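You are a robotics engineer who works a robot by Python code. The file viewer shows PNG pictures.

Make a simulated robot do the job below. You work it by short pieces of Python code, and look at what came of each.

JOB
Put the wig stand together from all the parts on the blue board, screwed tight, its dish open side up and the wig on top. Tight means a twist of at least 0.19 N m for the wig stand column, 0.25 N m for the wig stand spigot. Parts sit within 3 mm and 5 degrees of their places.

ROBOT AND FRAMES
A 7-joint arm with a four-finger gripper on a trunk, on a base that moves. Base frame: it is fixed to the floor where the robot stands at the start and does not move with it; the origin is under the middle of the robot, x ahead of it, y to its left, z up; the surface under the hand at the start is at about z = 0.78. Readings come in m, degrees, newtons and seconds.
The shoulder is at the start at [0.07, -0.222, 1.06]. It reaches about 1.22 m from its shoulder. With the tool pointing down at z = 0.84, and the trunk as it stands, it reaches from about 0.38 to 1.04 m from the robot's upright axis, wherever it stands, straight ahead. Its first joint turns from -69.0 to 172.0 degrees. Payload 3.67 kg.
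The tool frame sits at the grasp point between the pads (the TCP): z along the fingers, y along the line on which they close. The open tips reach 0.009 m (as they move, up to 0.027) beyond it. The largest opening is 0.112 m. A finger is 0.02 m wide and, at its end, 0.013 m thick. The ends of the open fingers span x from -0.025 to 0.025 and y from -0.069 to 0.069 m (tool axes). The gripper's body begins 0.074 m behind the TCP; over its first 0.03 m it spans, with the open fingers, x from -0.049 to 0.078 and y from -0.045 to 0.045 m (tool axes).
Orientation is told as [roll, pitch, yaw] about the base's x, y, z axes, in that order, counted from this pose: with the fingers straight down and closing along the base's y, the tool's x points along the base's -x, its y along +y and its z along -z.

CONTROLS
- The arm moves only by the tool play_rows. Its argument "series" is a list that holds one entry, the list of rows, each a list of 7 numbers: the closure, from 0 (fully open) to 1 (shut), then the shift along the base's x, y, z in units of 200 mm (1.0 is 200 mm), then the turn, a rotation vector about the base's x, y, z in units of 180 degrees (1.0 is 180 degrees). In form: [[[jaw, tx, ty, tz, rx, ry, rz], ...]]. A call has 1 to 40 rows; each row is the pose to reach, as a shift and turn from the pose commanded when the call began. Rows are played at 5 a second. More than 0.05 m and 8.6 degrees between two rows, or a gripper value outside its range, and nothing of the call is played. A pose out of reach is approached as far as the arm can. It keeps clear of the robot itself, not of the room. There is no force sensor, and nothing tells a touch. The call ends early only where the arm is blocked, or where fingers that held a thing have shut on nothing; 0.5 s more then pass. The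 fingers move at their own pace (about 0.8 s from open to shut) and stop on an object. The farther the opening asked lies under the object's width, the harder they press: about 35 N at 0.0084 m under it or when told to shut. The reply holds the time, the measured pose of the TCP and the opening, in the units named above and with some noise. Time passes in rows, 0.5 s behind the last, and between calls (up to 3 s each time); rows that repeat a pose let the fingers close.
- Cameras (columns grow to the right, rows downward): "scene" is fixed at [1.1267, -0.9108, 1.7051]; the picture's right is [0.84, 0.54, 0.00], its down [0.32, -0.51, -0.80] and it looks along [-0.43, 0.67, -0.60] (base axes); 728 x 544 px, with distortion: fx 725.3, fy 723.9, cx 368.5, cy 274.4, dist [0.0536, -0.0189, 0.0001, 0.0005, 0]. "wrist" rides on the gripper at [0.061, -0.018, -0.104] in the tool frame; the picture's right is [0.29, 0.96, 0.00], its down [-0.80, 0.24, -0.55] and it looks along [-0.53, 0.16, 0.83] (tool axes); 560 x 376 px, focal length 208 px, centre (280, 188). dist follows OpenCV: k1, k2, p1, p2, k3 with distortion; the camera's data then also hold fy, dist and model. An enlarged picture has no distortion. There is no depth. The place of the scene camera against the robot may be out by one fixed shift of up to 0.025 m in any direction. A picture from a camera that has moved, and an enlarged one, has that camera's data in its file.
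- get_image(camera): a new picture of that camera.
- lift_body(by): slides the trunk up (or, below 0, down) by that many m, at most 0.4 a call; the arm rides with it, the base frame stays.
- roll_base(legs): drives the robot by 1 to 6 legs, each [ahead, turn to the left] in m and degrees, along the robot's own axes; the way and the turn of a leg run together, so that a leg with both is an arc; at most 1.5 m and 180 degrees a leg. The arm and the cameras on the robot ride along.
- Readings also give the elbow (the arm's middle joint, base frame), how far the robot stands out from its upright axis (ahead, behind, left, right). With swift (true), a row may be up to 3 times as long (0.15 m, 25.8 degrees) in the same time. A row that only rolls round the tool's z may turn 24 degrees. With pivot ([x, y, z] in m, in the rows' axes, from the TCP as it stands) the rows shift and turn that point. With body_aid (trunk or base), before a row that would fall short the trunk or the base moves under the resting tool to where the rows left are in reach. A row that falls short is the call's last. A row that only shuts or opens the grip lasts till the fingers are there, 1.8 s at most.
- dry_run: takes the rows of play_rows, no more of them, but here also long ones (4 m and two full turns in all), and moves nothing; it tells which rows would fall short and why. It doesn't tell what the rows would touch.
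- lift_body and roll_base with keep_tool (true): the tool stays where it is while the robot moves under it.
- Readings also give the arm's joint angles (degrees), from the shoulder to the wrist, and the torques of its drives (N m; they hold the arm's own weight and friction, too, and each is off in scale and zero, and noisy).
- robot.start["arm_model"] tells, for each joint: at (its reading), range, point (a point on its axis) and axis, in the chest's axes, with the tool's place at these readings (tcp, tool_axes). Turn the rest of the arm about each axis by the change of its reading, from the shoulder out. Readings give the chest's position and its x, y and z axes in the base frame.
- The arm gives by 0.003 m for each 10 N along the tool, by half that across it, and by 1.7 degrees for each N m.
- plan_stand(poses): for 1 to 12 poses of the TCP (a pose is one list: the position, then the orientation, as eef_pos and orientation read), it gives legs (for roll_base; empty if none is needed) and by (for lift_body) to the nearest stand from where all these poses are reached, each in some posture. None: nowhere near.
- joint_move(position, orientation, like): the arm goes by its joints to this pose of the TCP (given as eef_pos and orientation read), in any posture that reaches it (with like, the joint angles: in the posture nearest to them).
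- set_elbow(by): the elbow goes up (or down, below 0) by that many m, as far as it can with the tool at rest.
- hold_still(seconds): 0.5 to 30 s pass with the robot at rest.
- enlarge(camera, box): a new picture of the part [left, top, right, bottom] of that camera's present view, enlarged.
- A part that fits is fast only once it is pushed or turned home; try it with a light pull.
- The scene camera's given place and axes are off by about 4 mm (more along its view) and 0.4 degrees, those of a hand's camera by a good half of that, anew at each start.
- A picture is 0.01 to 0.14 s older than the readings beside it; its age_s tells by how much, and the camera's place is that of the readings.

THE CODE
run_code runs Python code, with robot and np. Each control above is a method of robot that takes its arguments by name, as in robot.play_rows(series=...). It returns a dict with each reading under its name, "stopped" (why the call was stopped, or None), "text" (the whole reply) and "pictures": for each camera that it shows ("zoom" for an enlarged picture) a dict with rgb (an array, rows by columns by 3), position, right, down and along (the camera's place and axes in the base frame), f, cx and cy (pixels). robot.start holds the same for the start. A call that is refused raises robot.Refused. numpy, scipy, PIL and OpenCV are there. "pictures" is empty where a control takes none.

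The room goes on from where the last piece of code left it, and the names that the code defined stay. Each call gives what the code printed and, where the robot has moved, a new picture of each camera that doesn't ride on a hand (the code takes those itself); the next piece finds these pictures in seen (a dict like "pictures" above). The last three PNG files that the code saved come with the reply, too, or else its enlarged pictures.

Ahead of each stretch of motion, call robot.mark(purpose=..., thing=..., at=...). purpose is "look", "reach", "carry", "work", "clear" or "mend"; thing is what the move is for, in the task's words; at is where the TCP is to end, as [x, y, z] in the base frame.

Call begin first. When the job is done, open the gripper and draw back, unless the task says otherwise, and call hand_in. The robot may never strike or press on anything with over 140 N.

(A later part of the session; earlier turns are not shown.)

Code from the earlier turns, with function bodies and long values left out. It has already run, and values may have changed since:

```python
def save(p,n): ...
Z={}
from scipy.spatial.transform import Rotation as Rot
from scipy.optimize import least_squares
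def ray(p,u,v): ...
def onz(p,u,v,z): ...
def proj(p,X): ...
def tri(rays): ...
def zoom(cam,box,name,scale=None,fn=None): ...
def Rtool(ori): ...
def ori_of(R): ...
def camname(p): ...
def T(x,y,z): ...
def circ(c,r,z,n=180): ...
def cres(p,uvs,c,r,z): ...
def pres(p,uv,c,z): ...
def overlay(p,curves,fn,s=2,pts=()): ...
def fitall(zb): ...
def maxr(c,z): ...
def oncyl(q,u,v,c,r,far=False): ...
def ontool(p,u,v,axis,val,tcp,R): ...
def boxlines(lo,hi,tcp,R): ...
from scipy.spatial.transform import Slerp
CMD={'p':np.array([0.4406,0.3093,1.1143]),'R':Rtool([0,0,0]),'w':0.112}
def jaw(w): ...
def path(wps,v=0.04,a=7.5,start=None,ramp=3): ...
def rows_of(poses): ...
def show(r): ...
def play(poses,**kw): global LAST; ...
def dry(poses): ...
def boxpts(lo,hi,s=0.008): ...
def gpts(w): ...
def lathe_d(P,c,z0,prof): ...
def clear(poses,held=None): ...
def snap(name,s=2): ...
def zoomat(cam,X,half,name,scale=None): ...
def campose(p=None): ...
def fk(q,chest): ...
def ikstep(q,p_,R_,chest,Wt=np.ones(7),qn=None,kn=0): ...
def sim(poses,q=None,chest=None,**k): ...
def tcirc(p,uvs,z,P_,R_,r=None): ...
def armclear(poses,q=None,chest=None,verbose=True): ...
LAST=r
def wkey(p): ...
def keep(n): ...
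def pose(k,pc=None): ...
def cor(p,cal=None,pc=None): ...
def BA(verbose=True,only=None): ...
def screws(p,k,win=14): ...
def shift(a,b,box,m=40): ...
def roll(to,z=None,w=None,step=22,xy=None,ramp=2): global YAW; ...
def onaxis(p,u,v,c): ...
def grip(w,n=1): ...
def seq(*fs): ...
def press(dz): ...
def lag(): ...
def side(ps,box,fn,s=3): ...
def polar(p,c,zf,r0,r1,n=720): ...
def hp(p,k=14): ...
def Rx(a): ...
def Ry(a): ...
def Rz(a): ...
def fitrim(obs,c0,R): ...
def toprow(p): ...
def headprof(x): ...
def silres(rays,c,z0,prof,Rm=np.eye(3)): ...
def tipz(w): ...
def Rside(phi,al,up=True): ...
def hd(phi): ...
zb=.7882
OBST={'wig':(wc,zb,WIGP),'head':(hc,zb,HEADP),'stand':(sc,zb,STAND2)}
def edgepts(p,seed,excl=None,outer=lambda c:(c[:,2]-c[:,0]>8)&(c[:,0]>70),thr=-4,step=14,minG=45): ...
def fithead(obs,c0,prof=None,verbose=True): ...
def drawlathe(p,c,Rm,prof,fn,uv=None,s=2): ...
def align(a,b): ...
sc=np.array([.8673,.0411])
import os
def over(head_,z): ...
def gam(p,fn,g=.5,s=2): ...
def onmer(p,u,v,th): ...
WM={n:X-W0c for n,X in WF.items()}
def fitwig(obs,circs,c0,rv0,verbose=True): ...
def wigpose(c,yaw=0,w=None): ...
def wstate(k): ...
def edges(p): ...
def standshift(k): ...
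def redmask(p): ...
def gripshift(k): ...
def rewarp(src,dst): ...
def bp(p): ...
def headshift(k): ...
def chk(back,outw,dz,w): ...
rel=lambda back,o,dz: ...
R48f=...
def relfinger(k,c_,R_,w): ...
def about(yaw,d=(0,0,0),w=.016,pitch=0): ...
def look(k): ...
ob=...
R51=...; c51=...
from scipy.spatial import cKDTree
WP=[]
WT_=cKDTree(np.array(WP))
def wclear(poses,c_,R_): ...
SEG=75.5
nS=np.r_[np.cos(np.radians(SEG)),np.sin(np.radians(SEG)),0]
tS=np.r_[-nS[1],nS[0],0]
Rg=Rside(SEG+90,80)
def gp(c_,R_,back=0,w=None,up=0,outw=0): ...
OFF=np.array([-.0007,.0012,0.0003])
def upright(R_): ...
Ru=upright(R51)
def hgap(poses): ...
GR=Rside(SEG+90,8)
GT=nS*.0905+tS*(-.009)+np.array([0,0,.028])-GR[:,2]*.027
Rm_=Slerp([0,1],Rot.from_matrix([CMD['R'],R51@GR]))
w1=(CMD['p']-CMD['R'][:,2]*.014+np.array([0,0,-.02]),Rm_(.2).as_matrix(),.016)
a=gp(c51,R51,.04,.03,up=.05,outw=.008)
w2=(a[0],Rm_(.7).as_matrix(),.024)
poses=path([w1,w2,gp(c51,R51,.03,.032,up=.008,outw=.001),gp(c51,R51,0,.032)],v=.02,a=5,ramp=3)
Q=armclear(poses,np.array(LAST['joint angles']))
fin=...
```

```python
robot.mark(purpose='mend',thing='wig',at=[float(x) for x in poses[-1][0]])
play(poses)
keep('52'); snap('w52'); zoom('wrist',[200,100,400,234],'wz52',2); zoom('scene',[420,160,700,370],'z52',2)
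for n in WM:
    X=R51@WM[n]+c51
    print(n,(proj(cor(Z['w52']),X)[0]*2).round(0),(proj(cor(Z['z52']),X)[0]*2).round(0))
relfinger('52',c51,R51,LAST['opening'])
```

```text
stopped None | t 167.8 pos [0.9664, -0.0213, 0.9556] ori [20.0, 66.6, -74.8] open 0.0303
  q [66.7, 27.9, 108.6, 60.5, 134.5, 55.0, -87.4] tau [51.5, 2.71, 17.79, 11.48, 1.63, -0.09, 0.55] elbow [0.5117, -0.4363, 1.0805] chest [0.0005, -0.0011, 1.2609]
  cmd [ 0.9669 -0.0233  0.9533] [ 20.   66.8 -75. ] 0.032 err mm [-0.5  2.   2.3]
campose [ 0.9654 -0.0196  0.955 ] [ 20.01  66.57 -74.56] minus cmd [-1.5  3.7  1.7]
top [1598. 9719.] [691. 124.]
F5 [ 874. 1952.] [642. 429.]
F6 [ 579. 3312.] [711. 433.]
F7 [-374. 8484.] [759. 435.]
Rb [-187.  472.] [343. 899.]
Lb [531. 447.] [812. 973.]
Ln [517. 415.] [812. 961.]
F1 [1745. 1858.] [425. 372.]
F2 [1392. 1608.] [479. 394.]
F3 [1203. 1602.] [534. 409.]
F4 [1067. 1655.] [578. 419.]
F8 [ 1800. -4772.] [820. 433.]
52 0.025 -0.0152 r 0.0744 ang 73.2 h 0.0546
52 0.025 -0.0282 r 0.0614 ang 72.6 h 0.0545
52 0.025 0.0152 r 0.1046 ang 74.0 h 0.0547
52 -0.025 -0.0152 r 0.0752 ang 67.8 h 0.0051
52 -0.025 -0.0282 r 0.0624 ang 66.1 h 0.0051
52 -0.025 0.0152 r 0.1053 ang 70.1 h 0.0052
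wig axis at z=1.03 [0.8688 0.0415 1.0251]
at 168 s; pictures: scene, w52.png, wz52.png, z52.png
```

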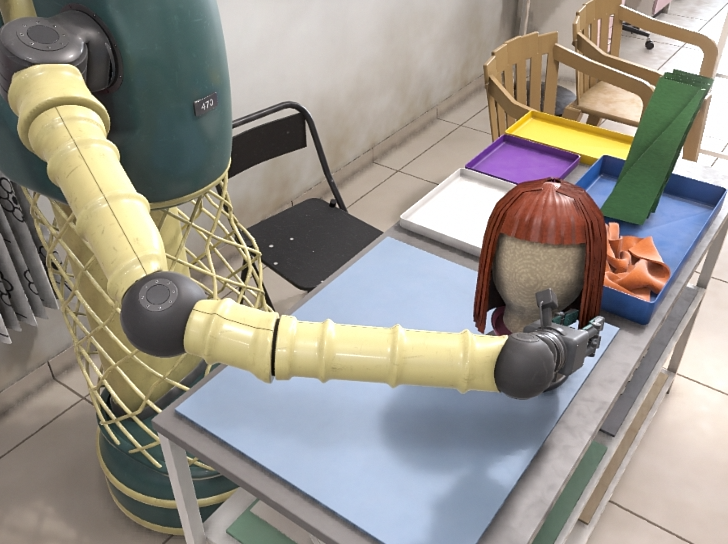

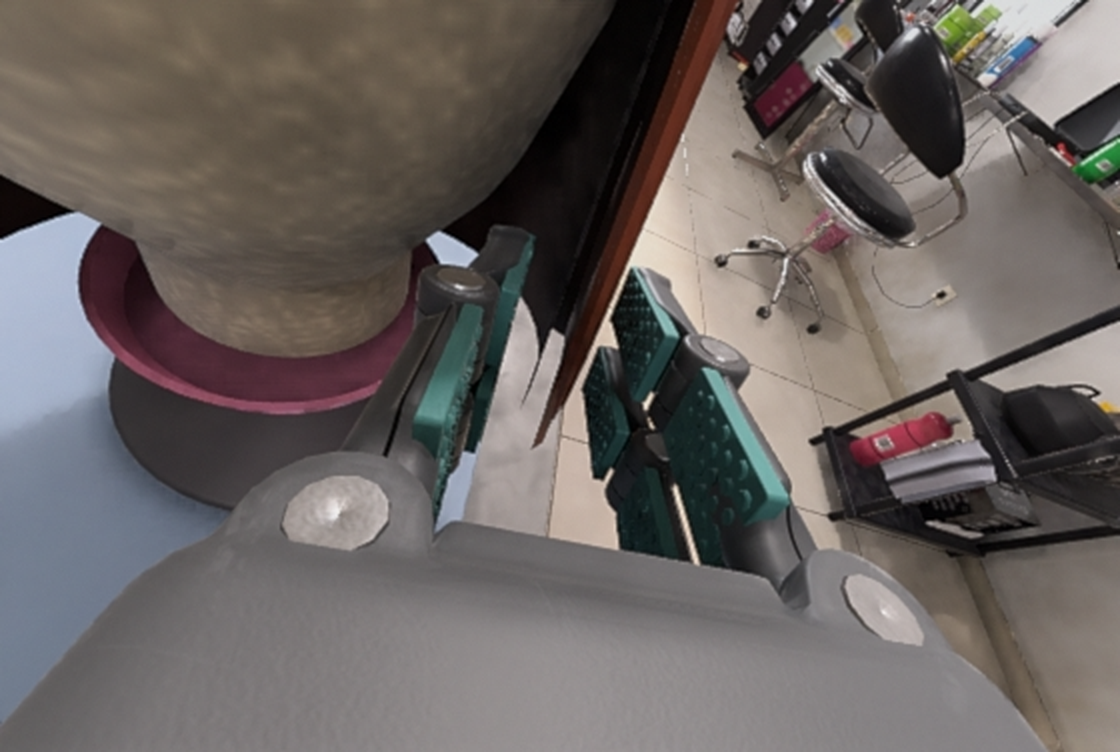

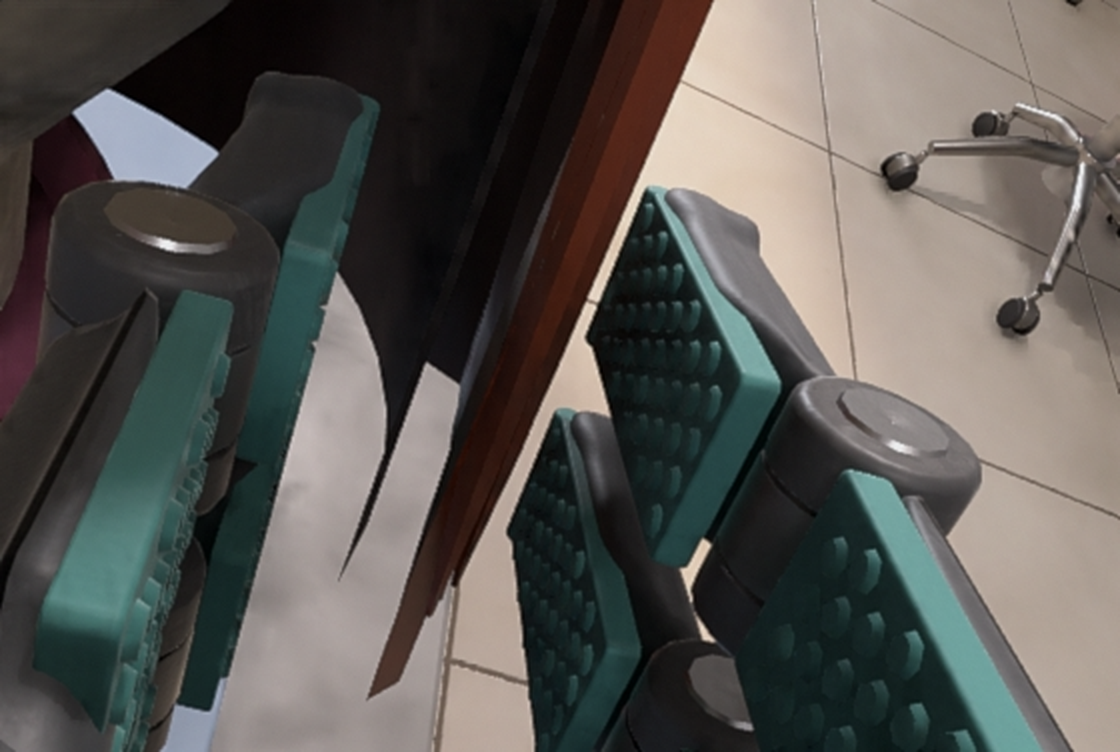

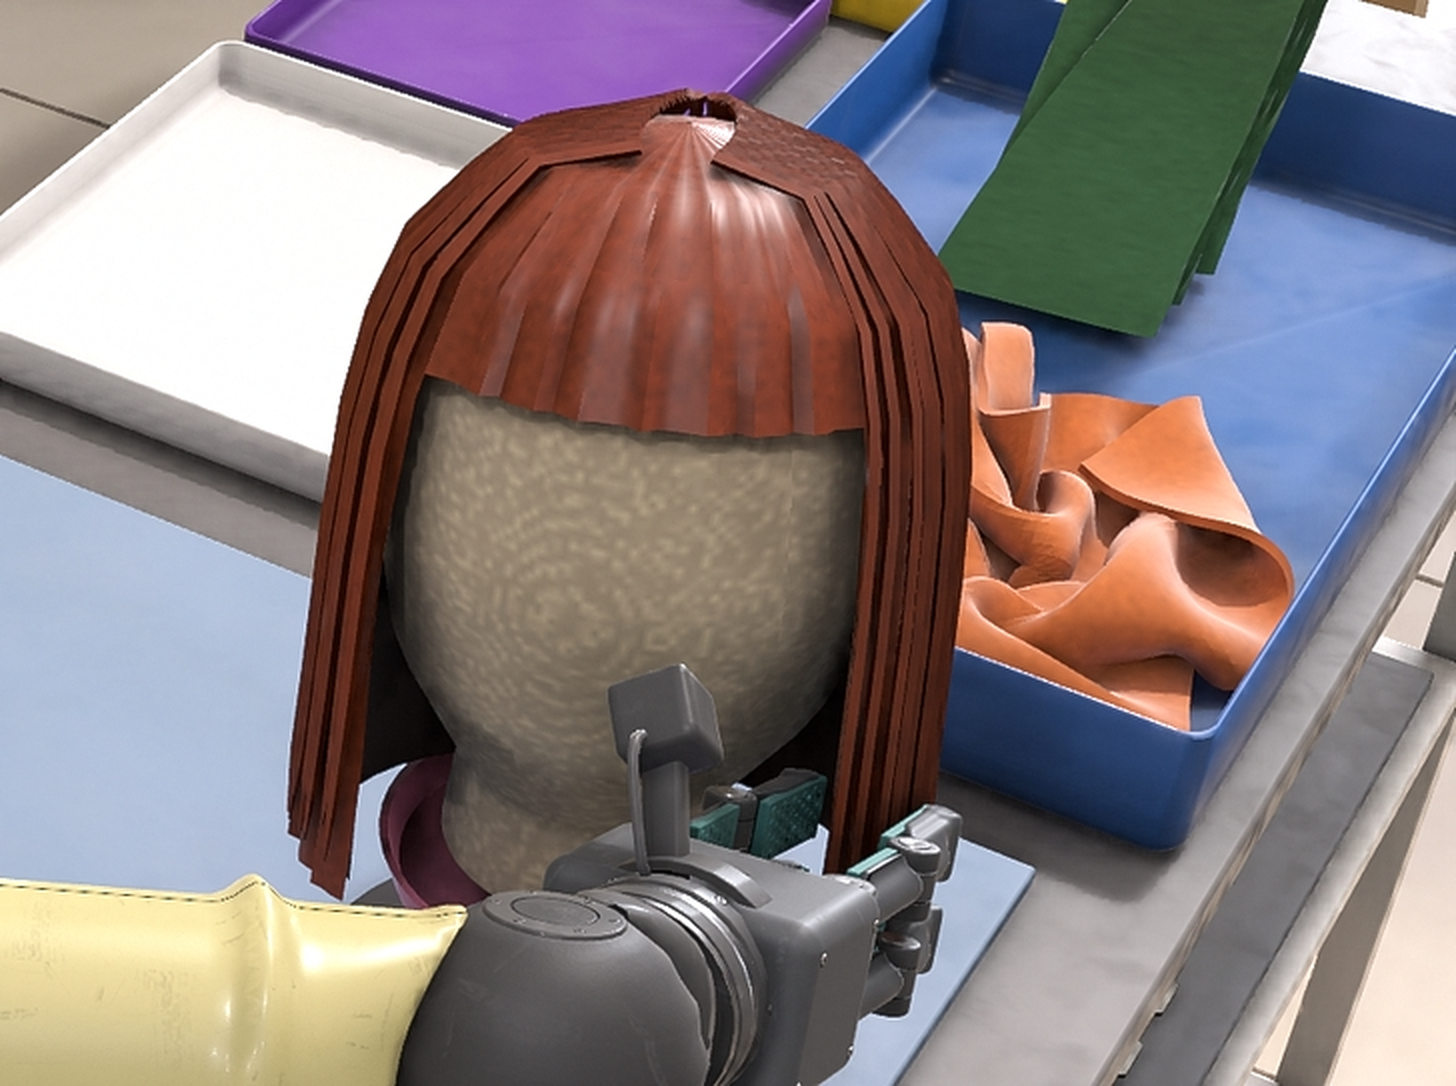

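```python
pz=CMD['p']+R51@nS*.0008
play([(pz,CMD['R'],.02),(pz,CMD['R'],.012),(pz,CMD['R'],0.)])
keep('53'); print(headshift('53')); snap('w53'); zoom('wrist',[200,100,400,234],'wz53',2); zoom('scene',[420,160,700,370],'z53',2)
```

```text
stopped None | t 168.9 pos [0.9666, -0.0218, 0.9539] ori [19.0, 66.8, -75.4] open 0.01
  q [66.8, 27.7, 108.7, 59.9, 134.8, 55.6, -87.4] tau [49.63, -0.99, 14.8, 11.52, 1.51, -0.24, 0.32] elbow [0.5122, -0.432, 1.0838] chest [0.0004, -0.0005, 1.261]
  cmd [ 0.9677 -0.0234  0.9534] [ 20.   66.8 -75. ] 0.0 err mm [-1.1  1.6  0.5]
campose [ 0.9671 -0.0218  0.9554] [ 19.06  66.74 -75.29] minus cmd [-0.6  1.6  1.9]
[2.07 0.45 0.96]
at 169 s; pictures: scene, w53.png, wz53.png, z53.png
```

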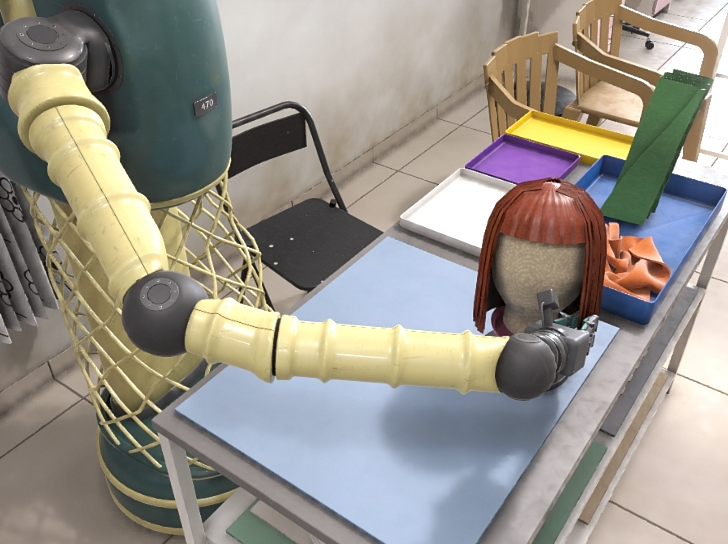

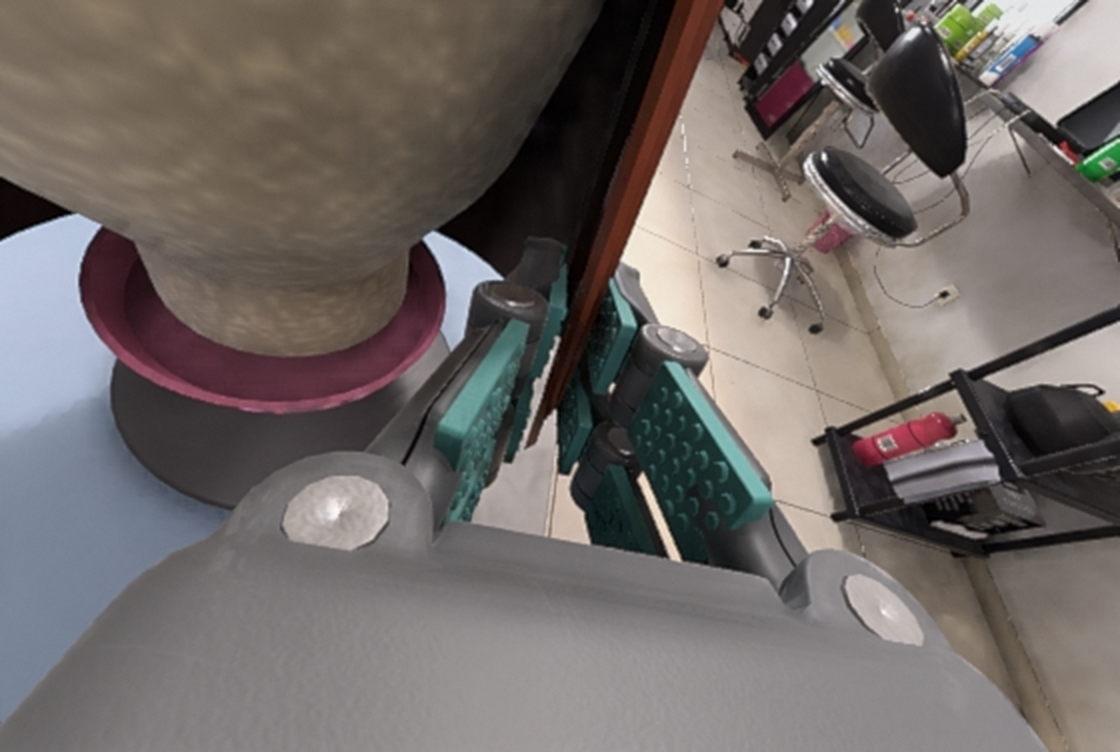

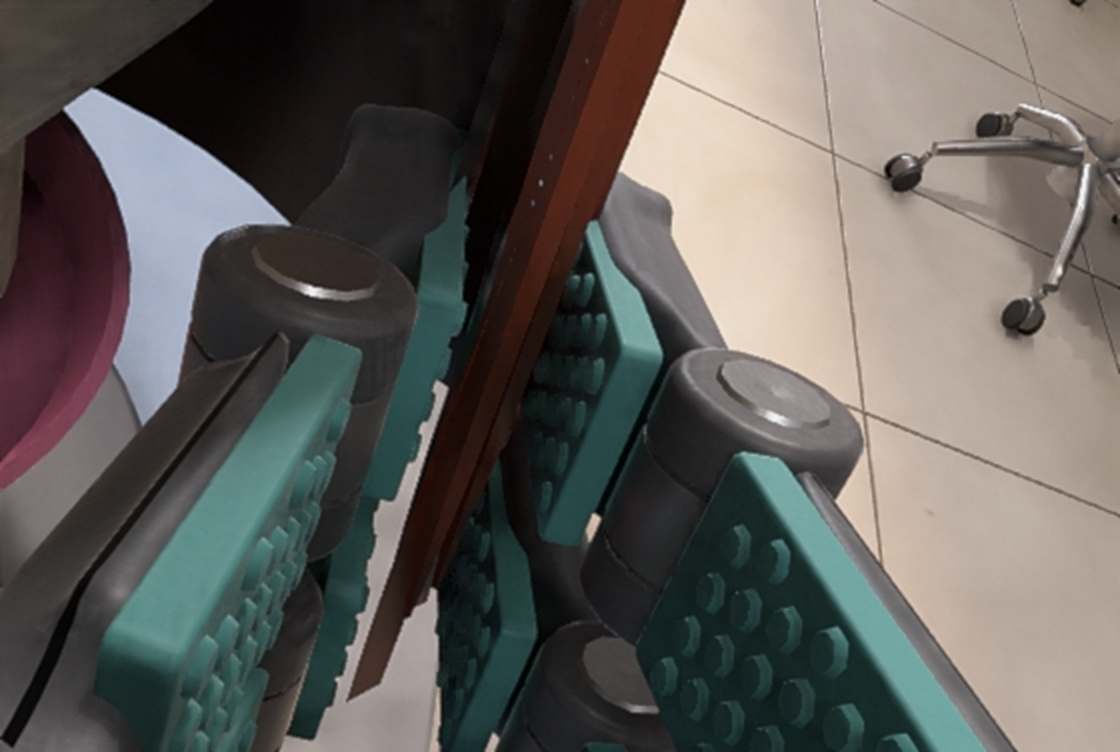

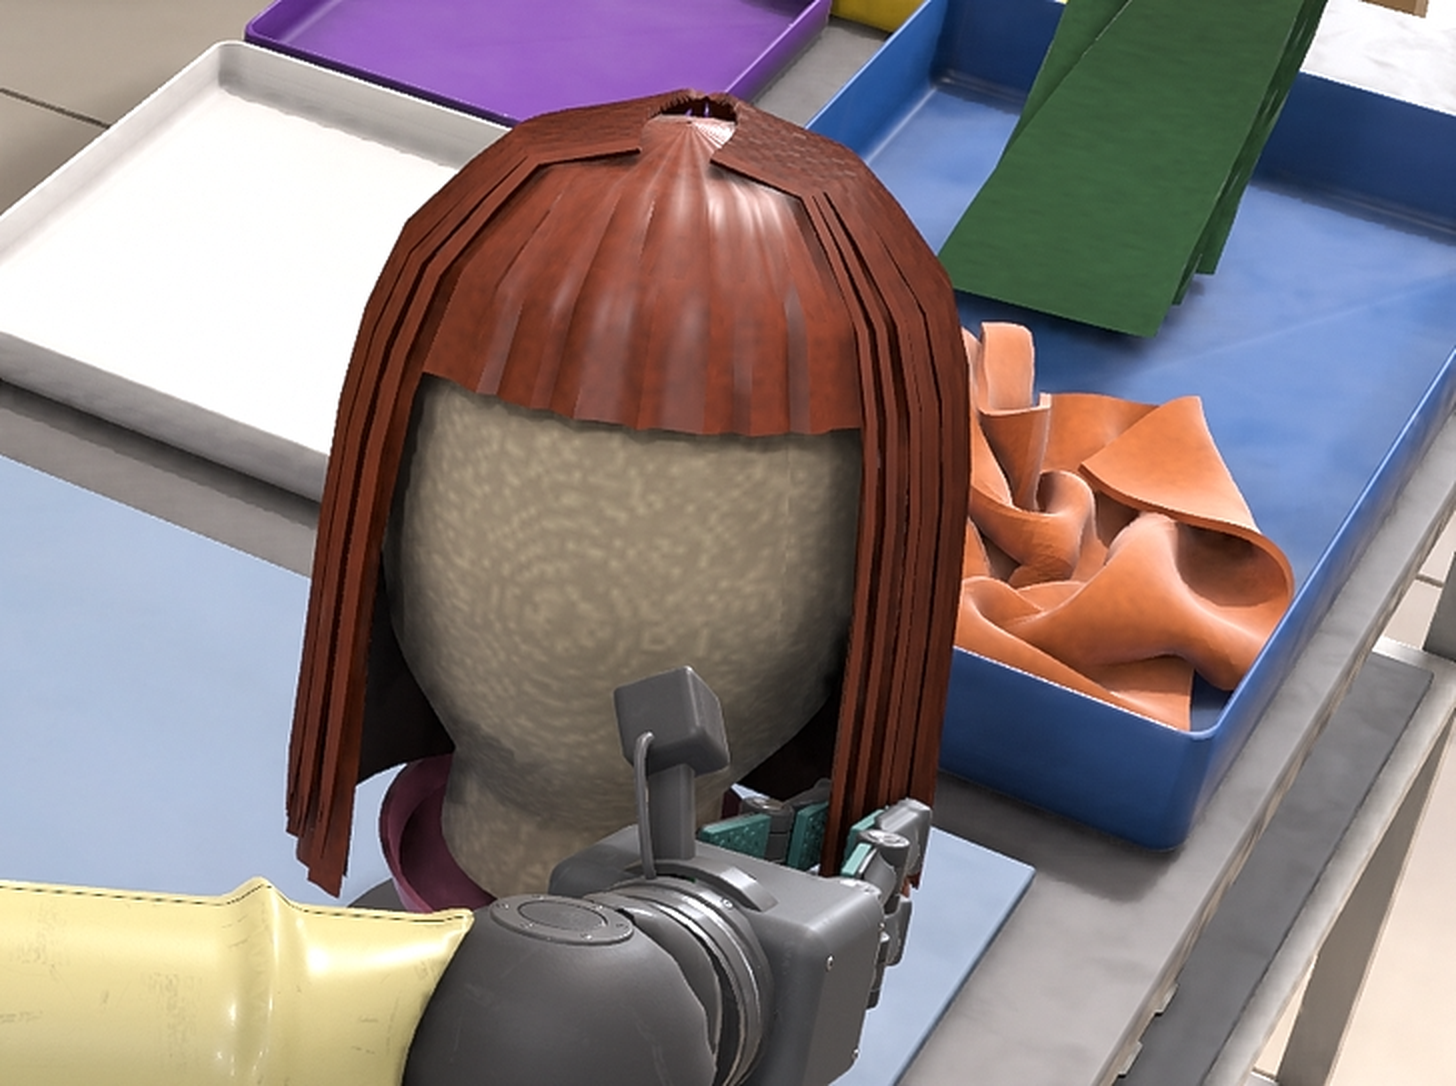

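```python
c53,R53=fitwig([(Z['z53'],{'top':(690,122),'F1':(423,371),'F2':(479,393),'F4':(576,418),'F5':(639,429),'F6':(705,435),'F7':(753,436),'F8':(812,434),'Rb':(336,898)}),(Z['wz53'],{'Lb':(348,702)})],
   [(Z['w53'],[(0,240),(40,226),(76,213)]),(Z['wz53'],[(92,89),(150,118),(200,147),(245,181),(288,221)]),(Z['z53'],[(357,783),(385,766)])],c51,Rot.from_matrix(R51).as_rotvec())
relfinger('53',c53,R53,.01)
P53,Rt53=pose('53'); WT=Rt53.T@(c53-P53); WR=Rt53.T@R53
# dish, seen from the wrist camera
uv=np.array([(100,228),(83,260),(80,290),(90,325),(115,358),(150,384),(200,405),(260,414),(320,411),(370,397),(410,366),(435,335),(445,295),(438,262)])/2
q=cor(Z['w53']); X=np.array([(lambda o,d:o+d*(.8785-o[2])/d[2])(*ray(q,u,v)) for u,v in uv])
s=least_squares(lambda x:np.linalg.norm(X[:,:2]-x[:2],axis=1)-x[2],[.867,.041,.066]); print('dish',s.x,np.abs(s.fun).max())
# height of first contact against tilt, for a liner 3 mm off the head's shape
HP=[(-1e-6,0),(0,.0452),(.0413,.0452),(.0892,.0715),(.1486,.0825),(.2013,.0728),(.2149,.064),(.229,.04),(.239,0)]
for seat in (.882,.888,.893):
    d0=seat-.881
    inn=np.array([(0,.0858),(.1486-d0,.0858),(.2025-d0,.0755),(.2165-d0,.0655),(.2295-d0,.04),(.239-d0,0)])
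    pts=np.vstack([np.linspace(inn[i],inn[i+1],12) for i in range(len(inn)-1)]); pts=np.vstack([np.c_[pts[:,1]*np.cos(a),pts[:,1]*np.sin(a),pts[:,0]] for a in np.radians(np.arange(0,181,30))])
    res=[]
    for t in (0,2,4,8,12,16):
        for z in np.arange(1.005,1.05,.001):
            ok=[round(dx*1e3) for dx in np.arange(-.012,.0121,.001) if lathe_d((pts-[0,0,.128])@Ry(t).T+[dx,0,z],np.zeros(2),.881,HP).min()>-.0002]
            if ok: res.append((t,round(z,3),ok[0],ok[-1])); break
    print(seat,res)
```

```text
wig bottom [0.8838 0.0075 0.9051] axis [-0.1108  0.24    0.9644] tilt 15.33 yaw -81.3 top [0.8565 0.0668 1.1433] max 1.0
53 0.025 -0.005 r 0.0853 ang 74.7 h 0.0530
53 0.025 -0.018 r 0.0723 ang 74.3 h 0.0529
53 0.025 0.005 r 0.0953 ang 74.9 h 0.0530
53 -0.025 -0.005 r 0.0861 ang 69.7 h 0.0035
53 -0.025 -0.018 r 0.0732 ang 68.4 h 0.0035
53 -0.025 0.005 r 0.0960 ang 70.5 h 0.0036
wig axis at z=1.03 [0.87   0.0375 1.0256]
dish [0.867  0.0402 0.0658] 0.0013639081310439921
0.882 [(0, np.float64(1.01), -1, 1), (2, np.float64(1.011), -3, 1), (4, np.float64(1.011), -3, -2), (8, np.float64(1.012), -4, -4), (12, np.float64(1.014), -6, -6), (16, np.float64(1.029), -1, -1)]
0.888 [(0, np.float64(1.016), -1, 1), (2, np.float64(1.017), -3, 1), (4, np.float64(1.017), -2, -1), (8, np.float64(1.018), -3, -3), (12, np.float64(1.021), -5, -4), (16, np.float64(1.034), 0, 0)]
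0.893 [(0, np.float64(1.021), -1, 1), (2, np.float64(1.022), -3, 1), (4, np.float64(1.022), -2, -1), (8, np.float64(1.023), -3, -2), (12, np.float64(1.026), -4, -3), (16, np.float64(1.039), 2, 2)]
at 169 s; pictures: none, as the robot has not moved
```

```python
Rw0=Slerp([0,1],Rot.from_matrix([R51,R53]))(.65).as_matrix(); Xw0=np.array([.869,.040,1.027])
Cp,CR=CMD['p'].copy(),CMD['R'].copy()
rv=Rot.from_matrix(upright(Rw0)@Rw0.T).as_rotvec()
def held(X,D,w=None): return np.array(X)+D@(Cp+OFF-Xw0)-OFF,D@CR,w
Xe=np.array([.8675,.0408,1.0205])
wps=[held(Xw0+(Xe-Xw0)*np.array([s,s,0])+[0,0,dz],Rot.from_rotvec(rv*s).as_matrix()) for s,dz in ((.25,.0015),(.5,.001),(.75,-.001),(.95,-.004),(1,-.0065))]
poses=path(wps,v=.008,a=2.4,ramp=3)
hgap([(p_,R_,.01) for p_,R_,w in poses]); armclear(poses,np.array(LAST['joint angles'])); dry(poses)
robot.mark(purpose='mend',thing='wig',at=[float(x) for x in poses[-1][0]])
play(poses); Dw=Rot.from_rotvec(rv).as_matrix()
keep('54'); print(headshift('54')); snap('w54'); zoom('wrist',[200,100,400,234],'wz54',2); zoom('scene',[420,160,700,370],'z54',2)
```

```text
head gap [15.8, 15.0, 14.1, 13.5, 13.0, 12.8, 12.8, 13.3, 14.0]  stand [51, 48, 44, 40, 35, 30, 25, 21, 19]
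 arm {'stand': (174, 8), 'head': (152, 1), 'table': (122, 8)} q [ 59.  24. 116.  55. 145.  59. -93.] margin [104.  47.  31.  53.  19.  56.  79.] elbow [ 0.5  -0.4   1.03]
every row is in reach
stopped None | t 171.3 pos [0.9554, 0.0003, 0.9244] ori [1.9, 81.7, -92.4] open 0.0097
  q [59.4, 23.9, 116.1, 55.3, 144.2, 58.6, -92.4] tau [50.0, 0.03, 13.19, 12.92, 1.83, 0.25, 0.45] elbow [0.5004, -0.3982, 1.0272] chest [0.0006, -0.0003, 1.2609]
  cmd [ 0.9565 -0.0015  0.9235] [  1.5  81.7 -92.9] 0.0 err mm [-1.1  1.8  0.9]
campose [ 0.9559 -0.0008  0.9256] [  1.81  81.66 -92.57] minus cmd [-0.6  0.8  2.1]
[1.99 0.48 0.97]
at 171 s; pictures: scene, w54.png, wz54.png, z54.png
```

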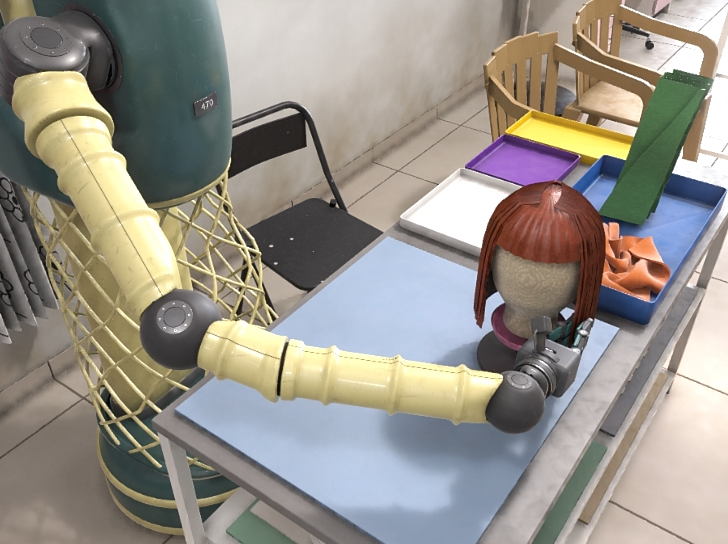

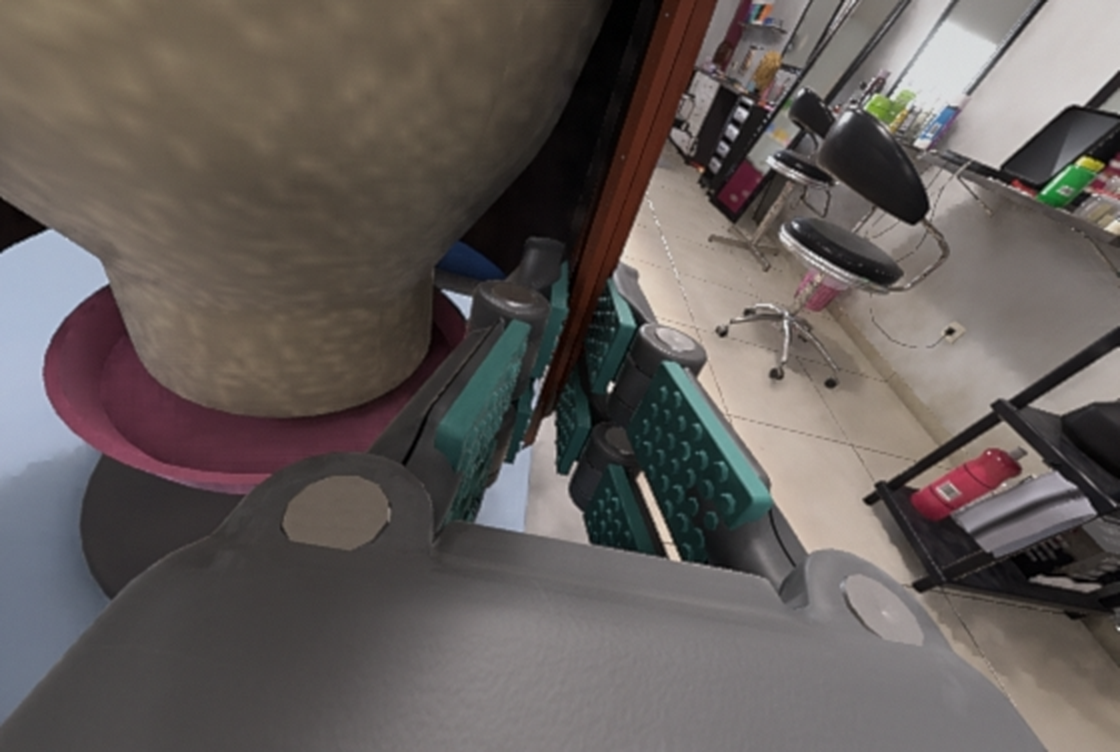

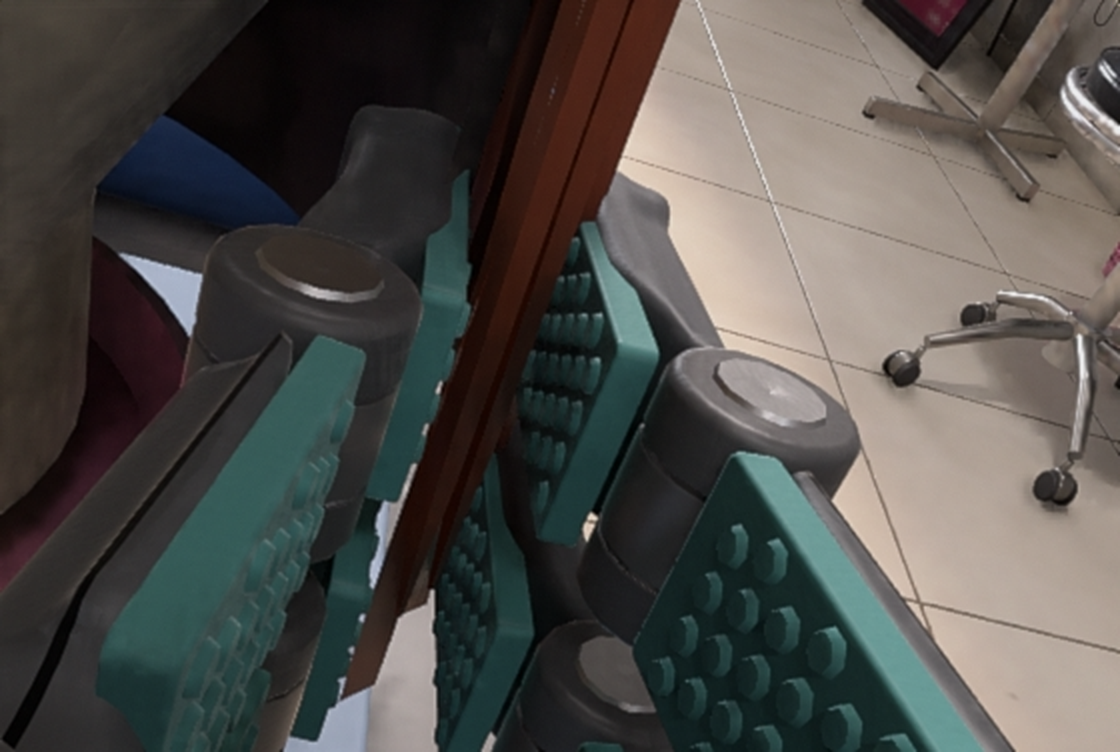

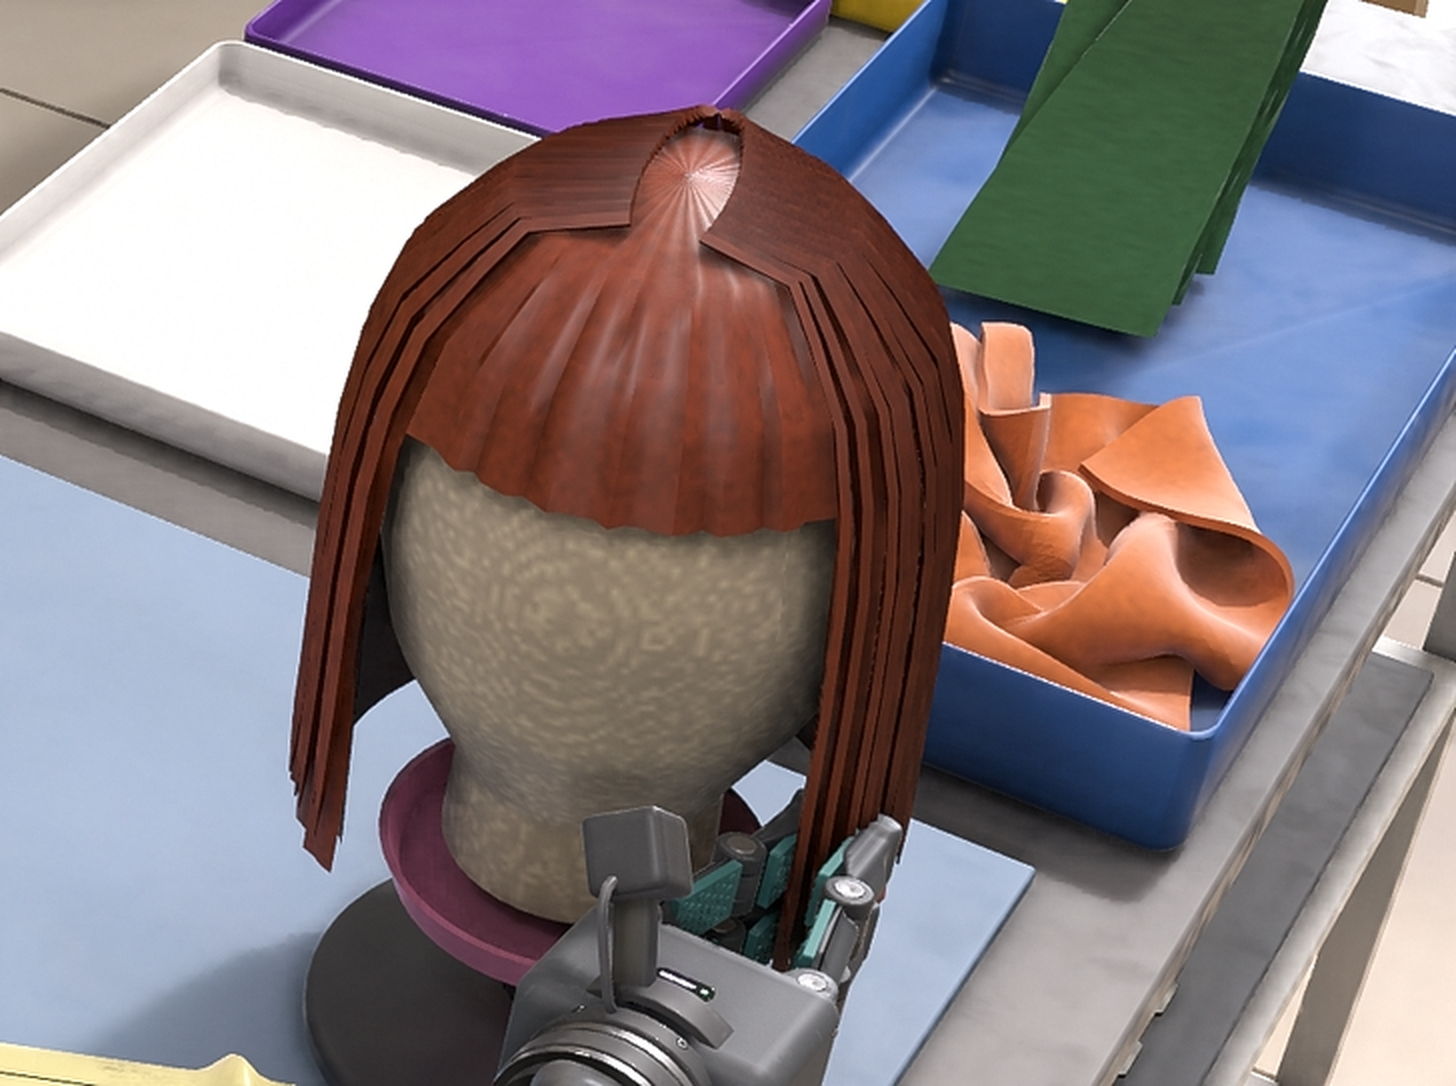

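```python
P54,Rt54=pose('54'); print('rigid',P54+Rt54@WT,(Rt54@WR)[:,2])
sob=(Z['z54'],{'top':(692,178),'F1':(407,433),'F2':(456,471),'F3':(503,495),'F4':(543,512),'F5':(604,529),'F6':(670,537),'F7':(718,538),'F8':(779,532),'Rb':(331,873)})
c54,R54=fitwig([sob,(Z['wz54'],{'Lb':(340,700)})],
   [(Z['w54'],[(0,253),(25,240),(50,229)]),(Z['wz54'],[(168,116),(215,146),(260,183),(298,217)]),(Z['z54'],[(353,725),(380,702),(413,680),(799,737),(809,749)])],c53,Rot.from_matrix(Ru).as_rotvec())
relfinger('54',c54,R54,.01)
print('top ray on stand axis', onaxis(Z['z54'],346,89,sc))
def dishfit(p,uv):
    q=cor(p); X=np.array([(lambda o,d:o+d*(.8785-o[2])/d[2])(*ray(q,u/2,v/2)) for u,v in uv])
    s=least_squares(lambda x:np.linalg.norm(X[:,:2]-x[:2],axis=1)-x[2],[.867,.041,.066]); print('dish',s.x,np.abs(s.fun).max())
dishfit(Z['w54'],[(106,286),(80,305),(57,330),(43,366),(48,398),(70,430),(110,458),(160,478),(225,487),(450,302),(466,320)])
overlay(Z['w54'],[circ(sc[:2],.066,.8785),circ(sc[:2],.0452,.881),circ(sc[:2],.0452,.9223),circ(sc[:2],.0715,.9702),circ(sc[:2],.0825,1.0296),circ(sc[:2],.082,zb+.013),circ((0,0),.0875,0)@R54.T+c54],'o2.png')
overlay(Z['z54'],[circ(sc[:2],.066,.8785),circ(sc[:2],.0452,.881),circ(sc[:2],.0452,.9223),circ(sc[:2],.0715,.9702),circ(sc[:2],.0825,1.0296),circ(sc[:2],.082,zb+.013),circ((0,0),.0875,0)@R54.T+c54],'o1.png')
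o,d=ray(cor(Z['z54']),346,89)
for z in (1.136,1.14,1.144,1.148): print(o+d*(z-o[2])/d[2])
```

```text
rigid [0.8684 0.0396 0.8933] [-0.0023 -0.0039  1.    ]
wig bottom [0.8699 0.0431 0.8923] axis [-0.0161  0.0011  0.9999] tilt 0.93 yaw -84.5 top [0.8659 0.0434 1.1393] max 1.4
54 0.025 -0.005 r 0.0851 ang 75.3 h 0.0528
54 0.025 -0.018 r 0.0722 ang 74.4 h 0.0529
54 0.025 0.005 r 0.0951 ang 75.8 h 0.0527
54 -0.025 -0.005 r 0.0855 ang 70.4 h 0.0033
54 -0.025 -0.018 r 0.0727 ang 68.6 h 0.0035
54 -0.025 0.005 r 0.0953 ang 71.4 h 0.0032
wig axis at z=1.03 [0.8677 0.0433 1.03  ]
top ray on stand axis [0.8669 0.041  1.1403]
dish [0.8672 0.0415 0.0661] 0.0006334868299141538
[0.8649 0.0481 1.136 ]
[0.8668 0.0414 1.14  ]
[0.8687 0.0348 1.144 ]
[0.8706 0.0282 1.148 ]
at 171 s; pictures: o2.png, o1.png
```

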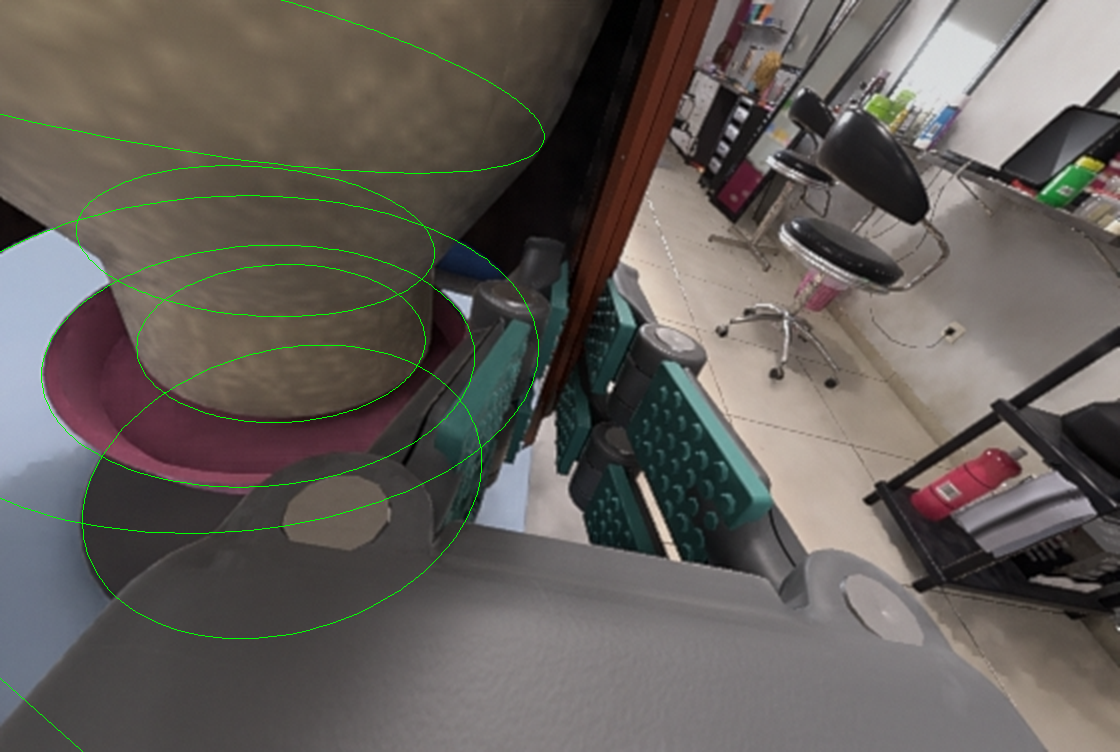

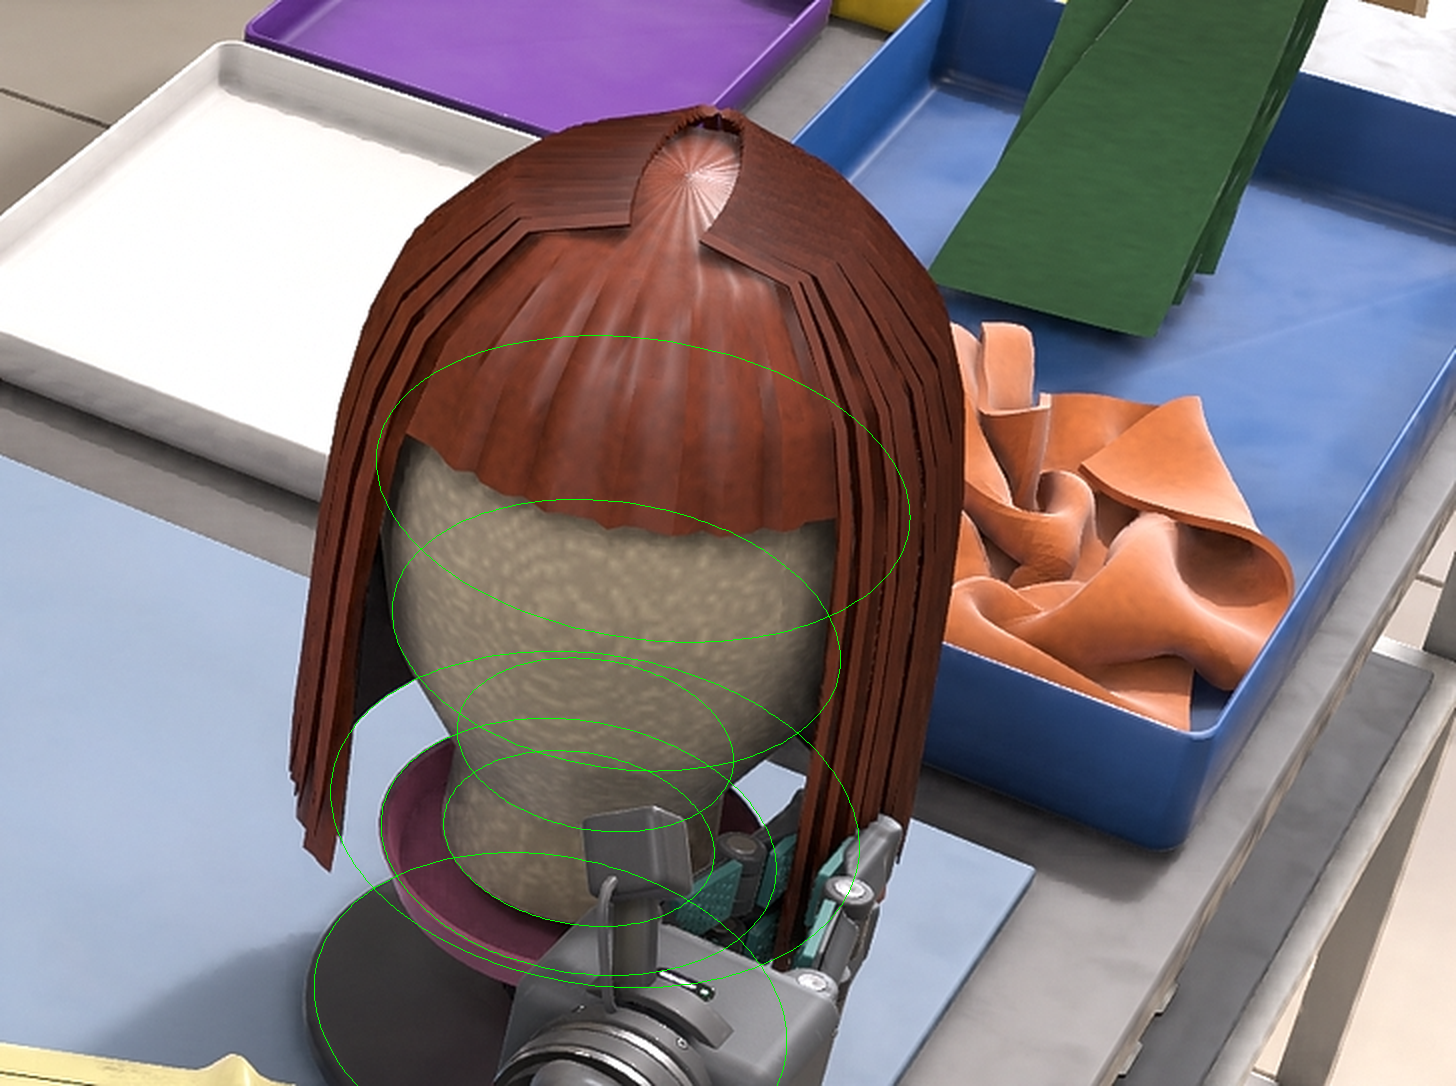

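```python
def correct(c_,R_,dz,gain=1.):
    X=c_+R_[:,2]*.14; D=Rot.from_rotvec(Rot.from_matrix(upright(R_)@R_.T).as_rotvec()*gain).as_matrix()
    Xn=X+np.r_[(sc[:2]-X[:2])*gain,dz]
    return Xn+D@(CMD['p']-X),D@CMD['R'],None
zoom('scene',[505,175,605,250],'t54',2); os.remove('t54.png')
e=correct(c54,R54,-.004,.9); print((e[0]-CMD['p'])*1e3)
poses=path([e],v=.003,a=1,ramp=2); hgap(poses)
play(poses)
def look2(k,prev):
    keep(k); print('head',headshift(k)); zoom('scene',[505,175,605,250],'t'+k,2); os.remove('t'+k+'.png')
    s_=shift(Z['t'+prev],Z['t'+k],(250,80,450,250),60); a=proj(cor(Z['t'+k]),np.array([[*sc[:2],1.14],[*sc[:2],1.139]]))
    print('crown shift px',np.round(s_,2),'px per mm down',(a[1]-a[0]).round(2),'hand moved',((pose(k)[0]-pose(prev)[0])*1e3).round(1))
    snap('w'+k); zoom('wrist',[200,100,400,234],'wz'+k,2); zoom('scene',[420,160,700,370],'z'+k,2)
look2('55','54')
```

```text
[-1.9037 -1.8311 -5.3195]
 head gap [16.5, 17.1, 17.5]  stand [19, 16, 15]
stopped None | t 172.3 pos [0.9538, -0.001, 0.9217] ori [-8.2, 81.7, -102.3] open 0.0097
  q [59.3, 23.8, 115.9, 54.9, 144.6, 59.1, -91.4] tau [43.0, 2.44, 9.65, 10.68, 0.48, -0.17, -0.02] elbow [0.497, -0.3998, 1.0237] chest [-0.0008, 0.0011, 1.2604]
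  cmd [ 0.9546 -0.0034  0.9182] [ -4.3  81.7 -98.6] 0.0 err mm [-0.8  2.4  3.5]
campose [ 0.953  -0.0013  0.9218] [  -9.14   81.69 -103.17] minus cmd [-1.6  2.1  3.6]
head [ 3.65 -0.18  0.96]
crown shift px [13.04  7.84  0.98] px per mm down [-0.71  4.05] hand moved [-2.9 -0.5 -3.8]
at 172 s; pictures: scene, w55.png, wz55.png, z55.png
```

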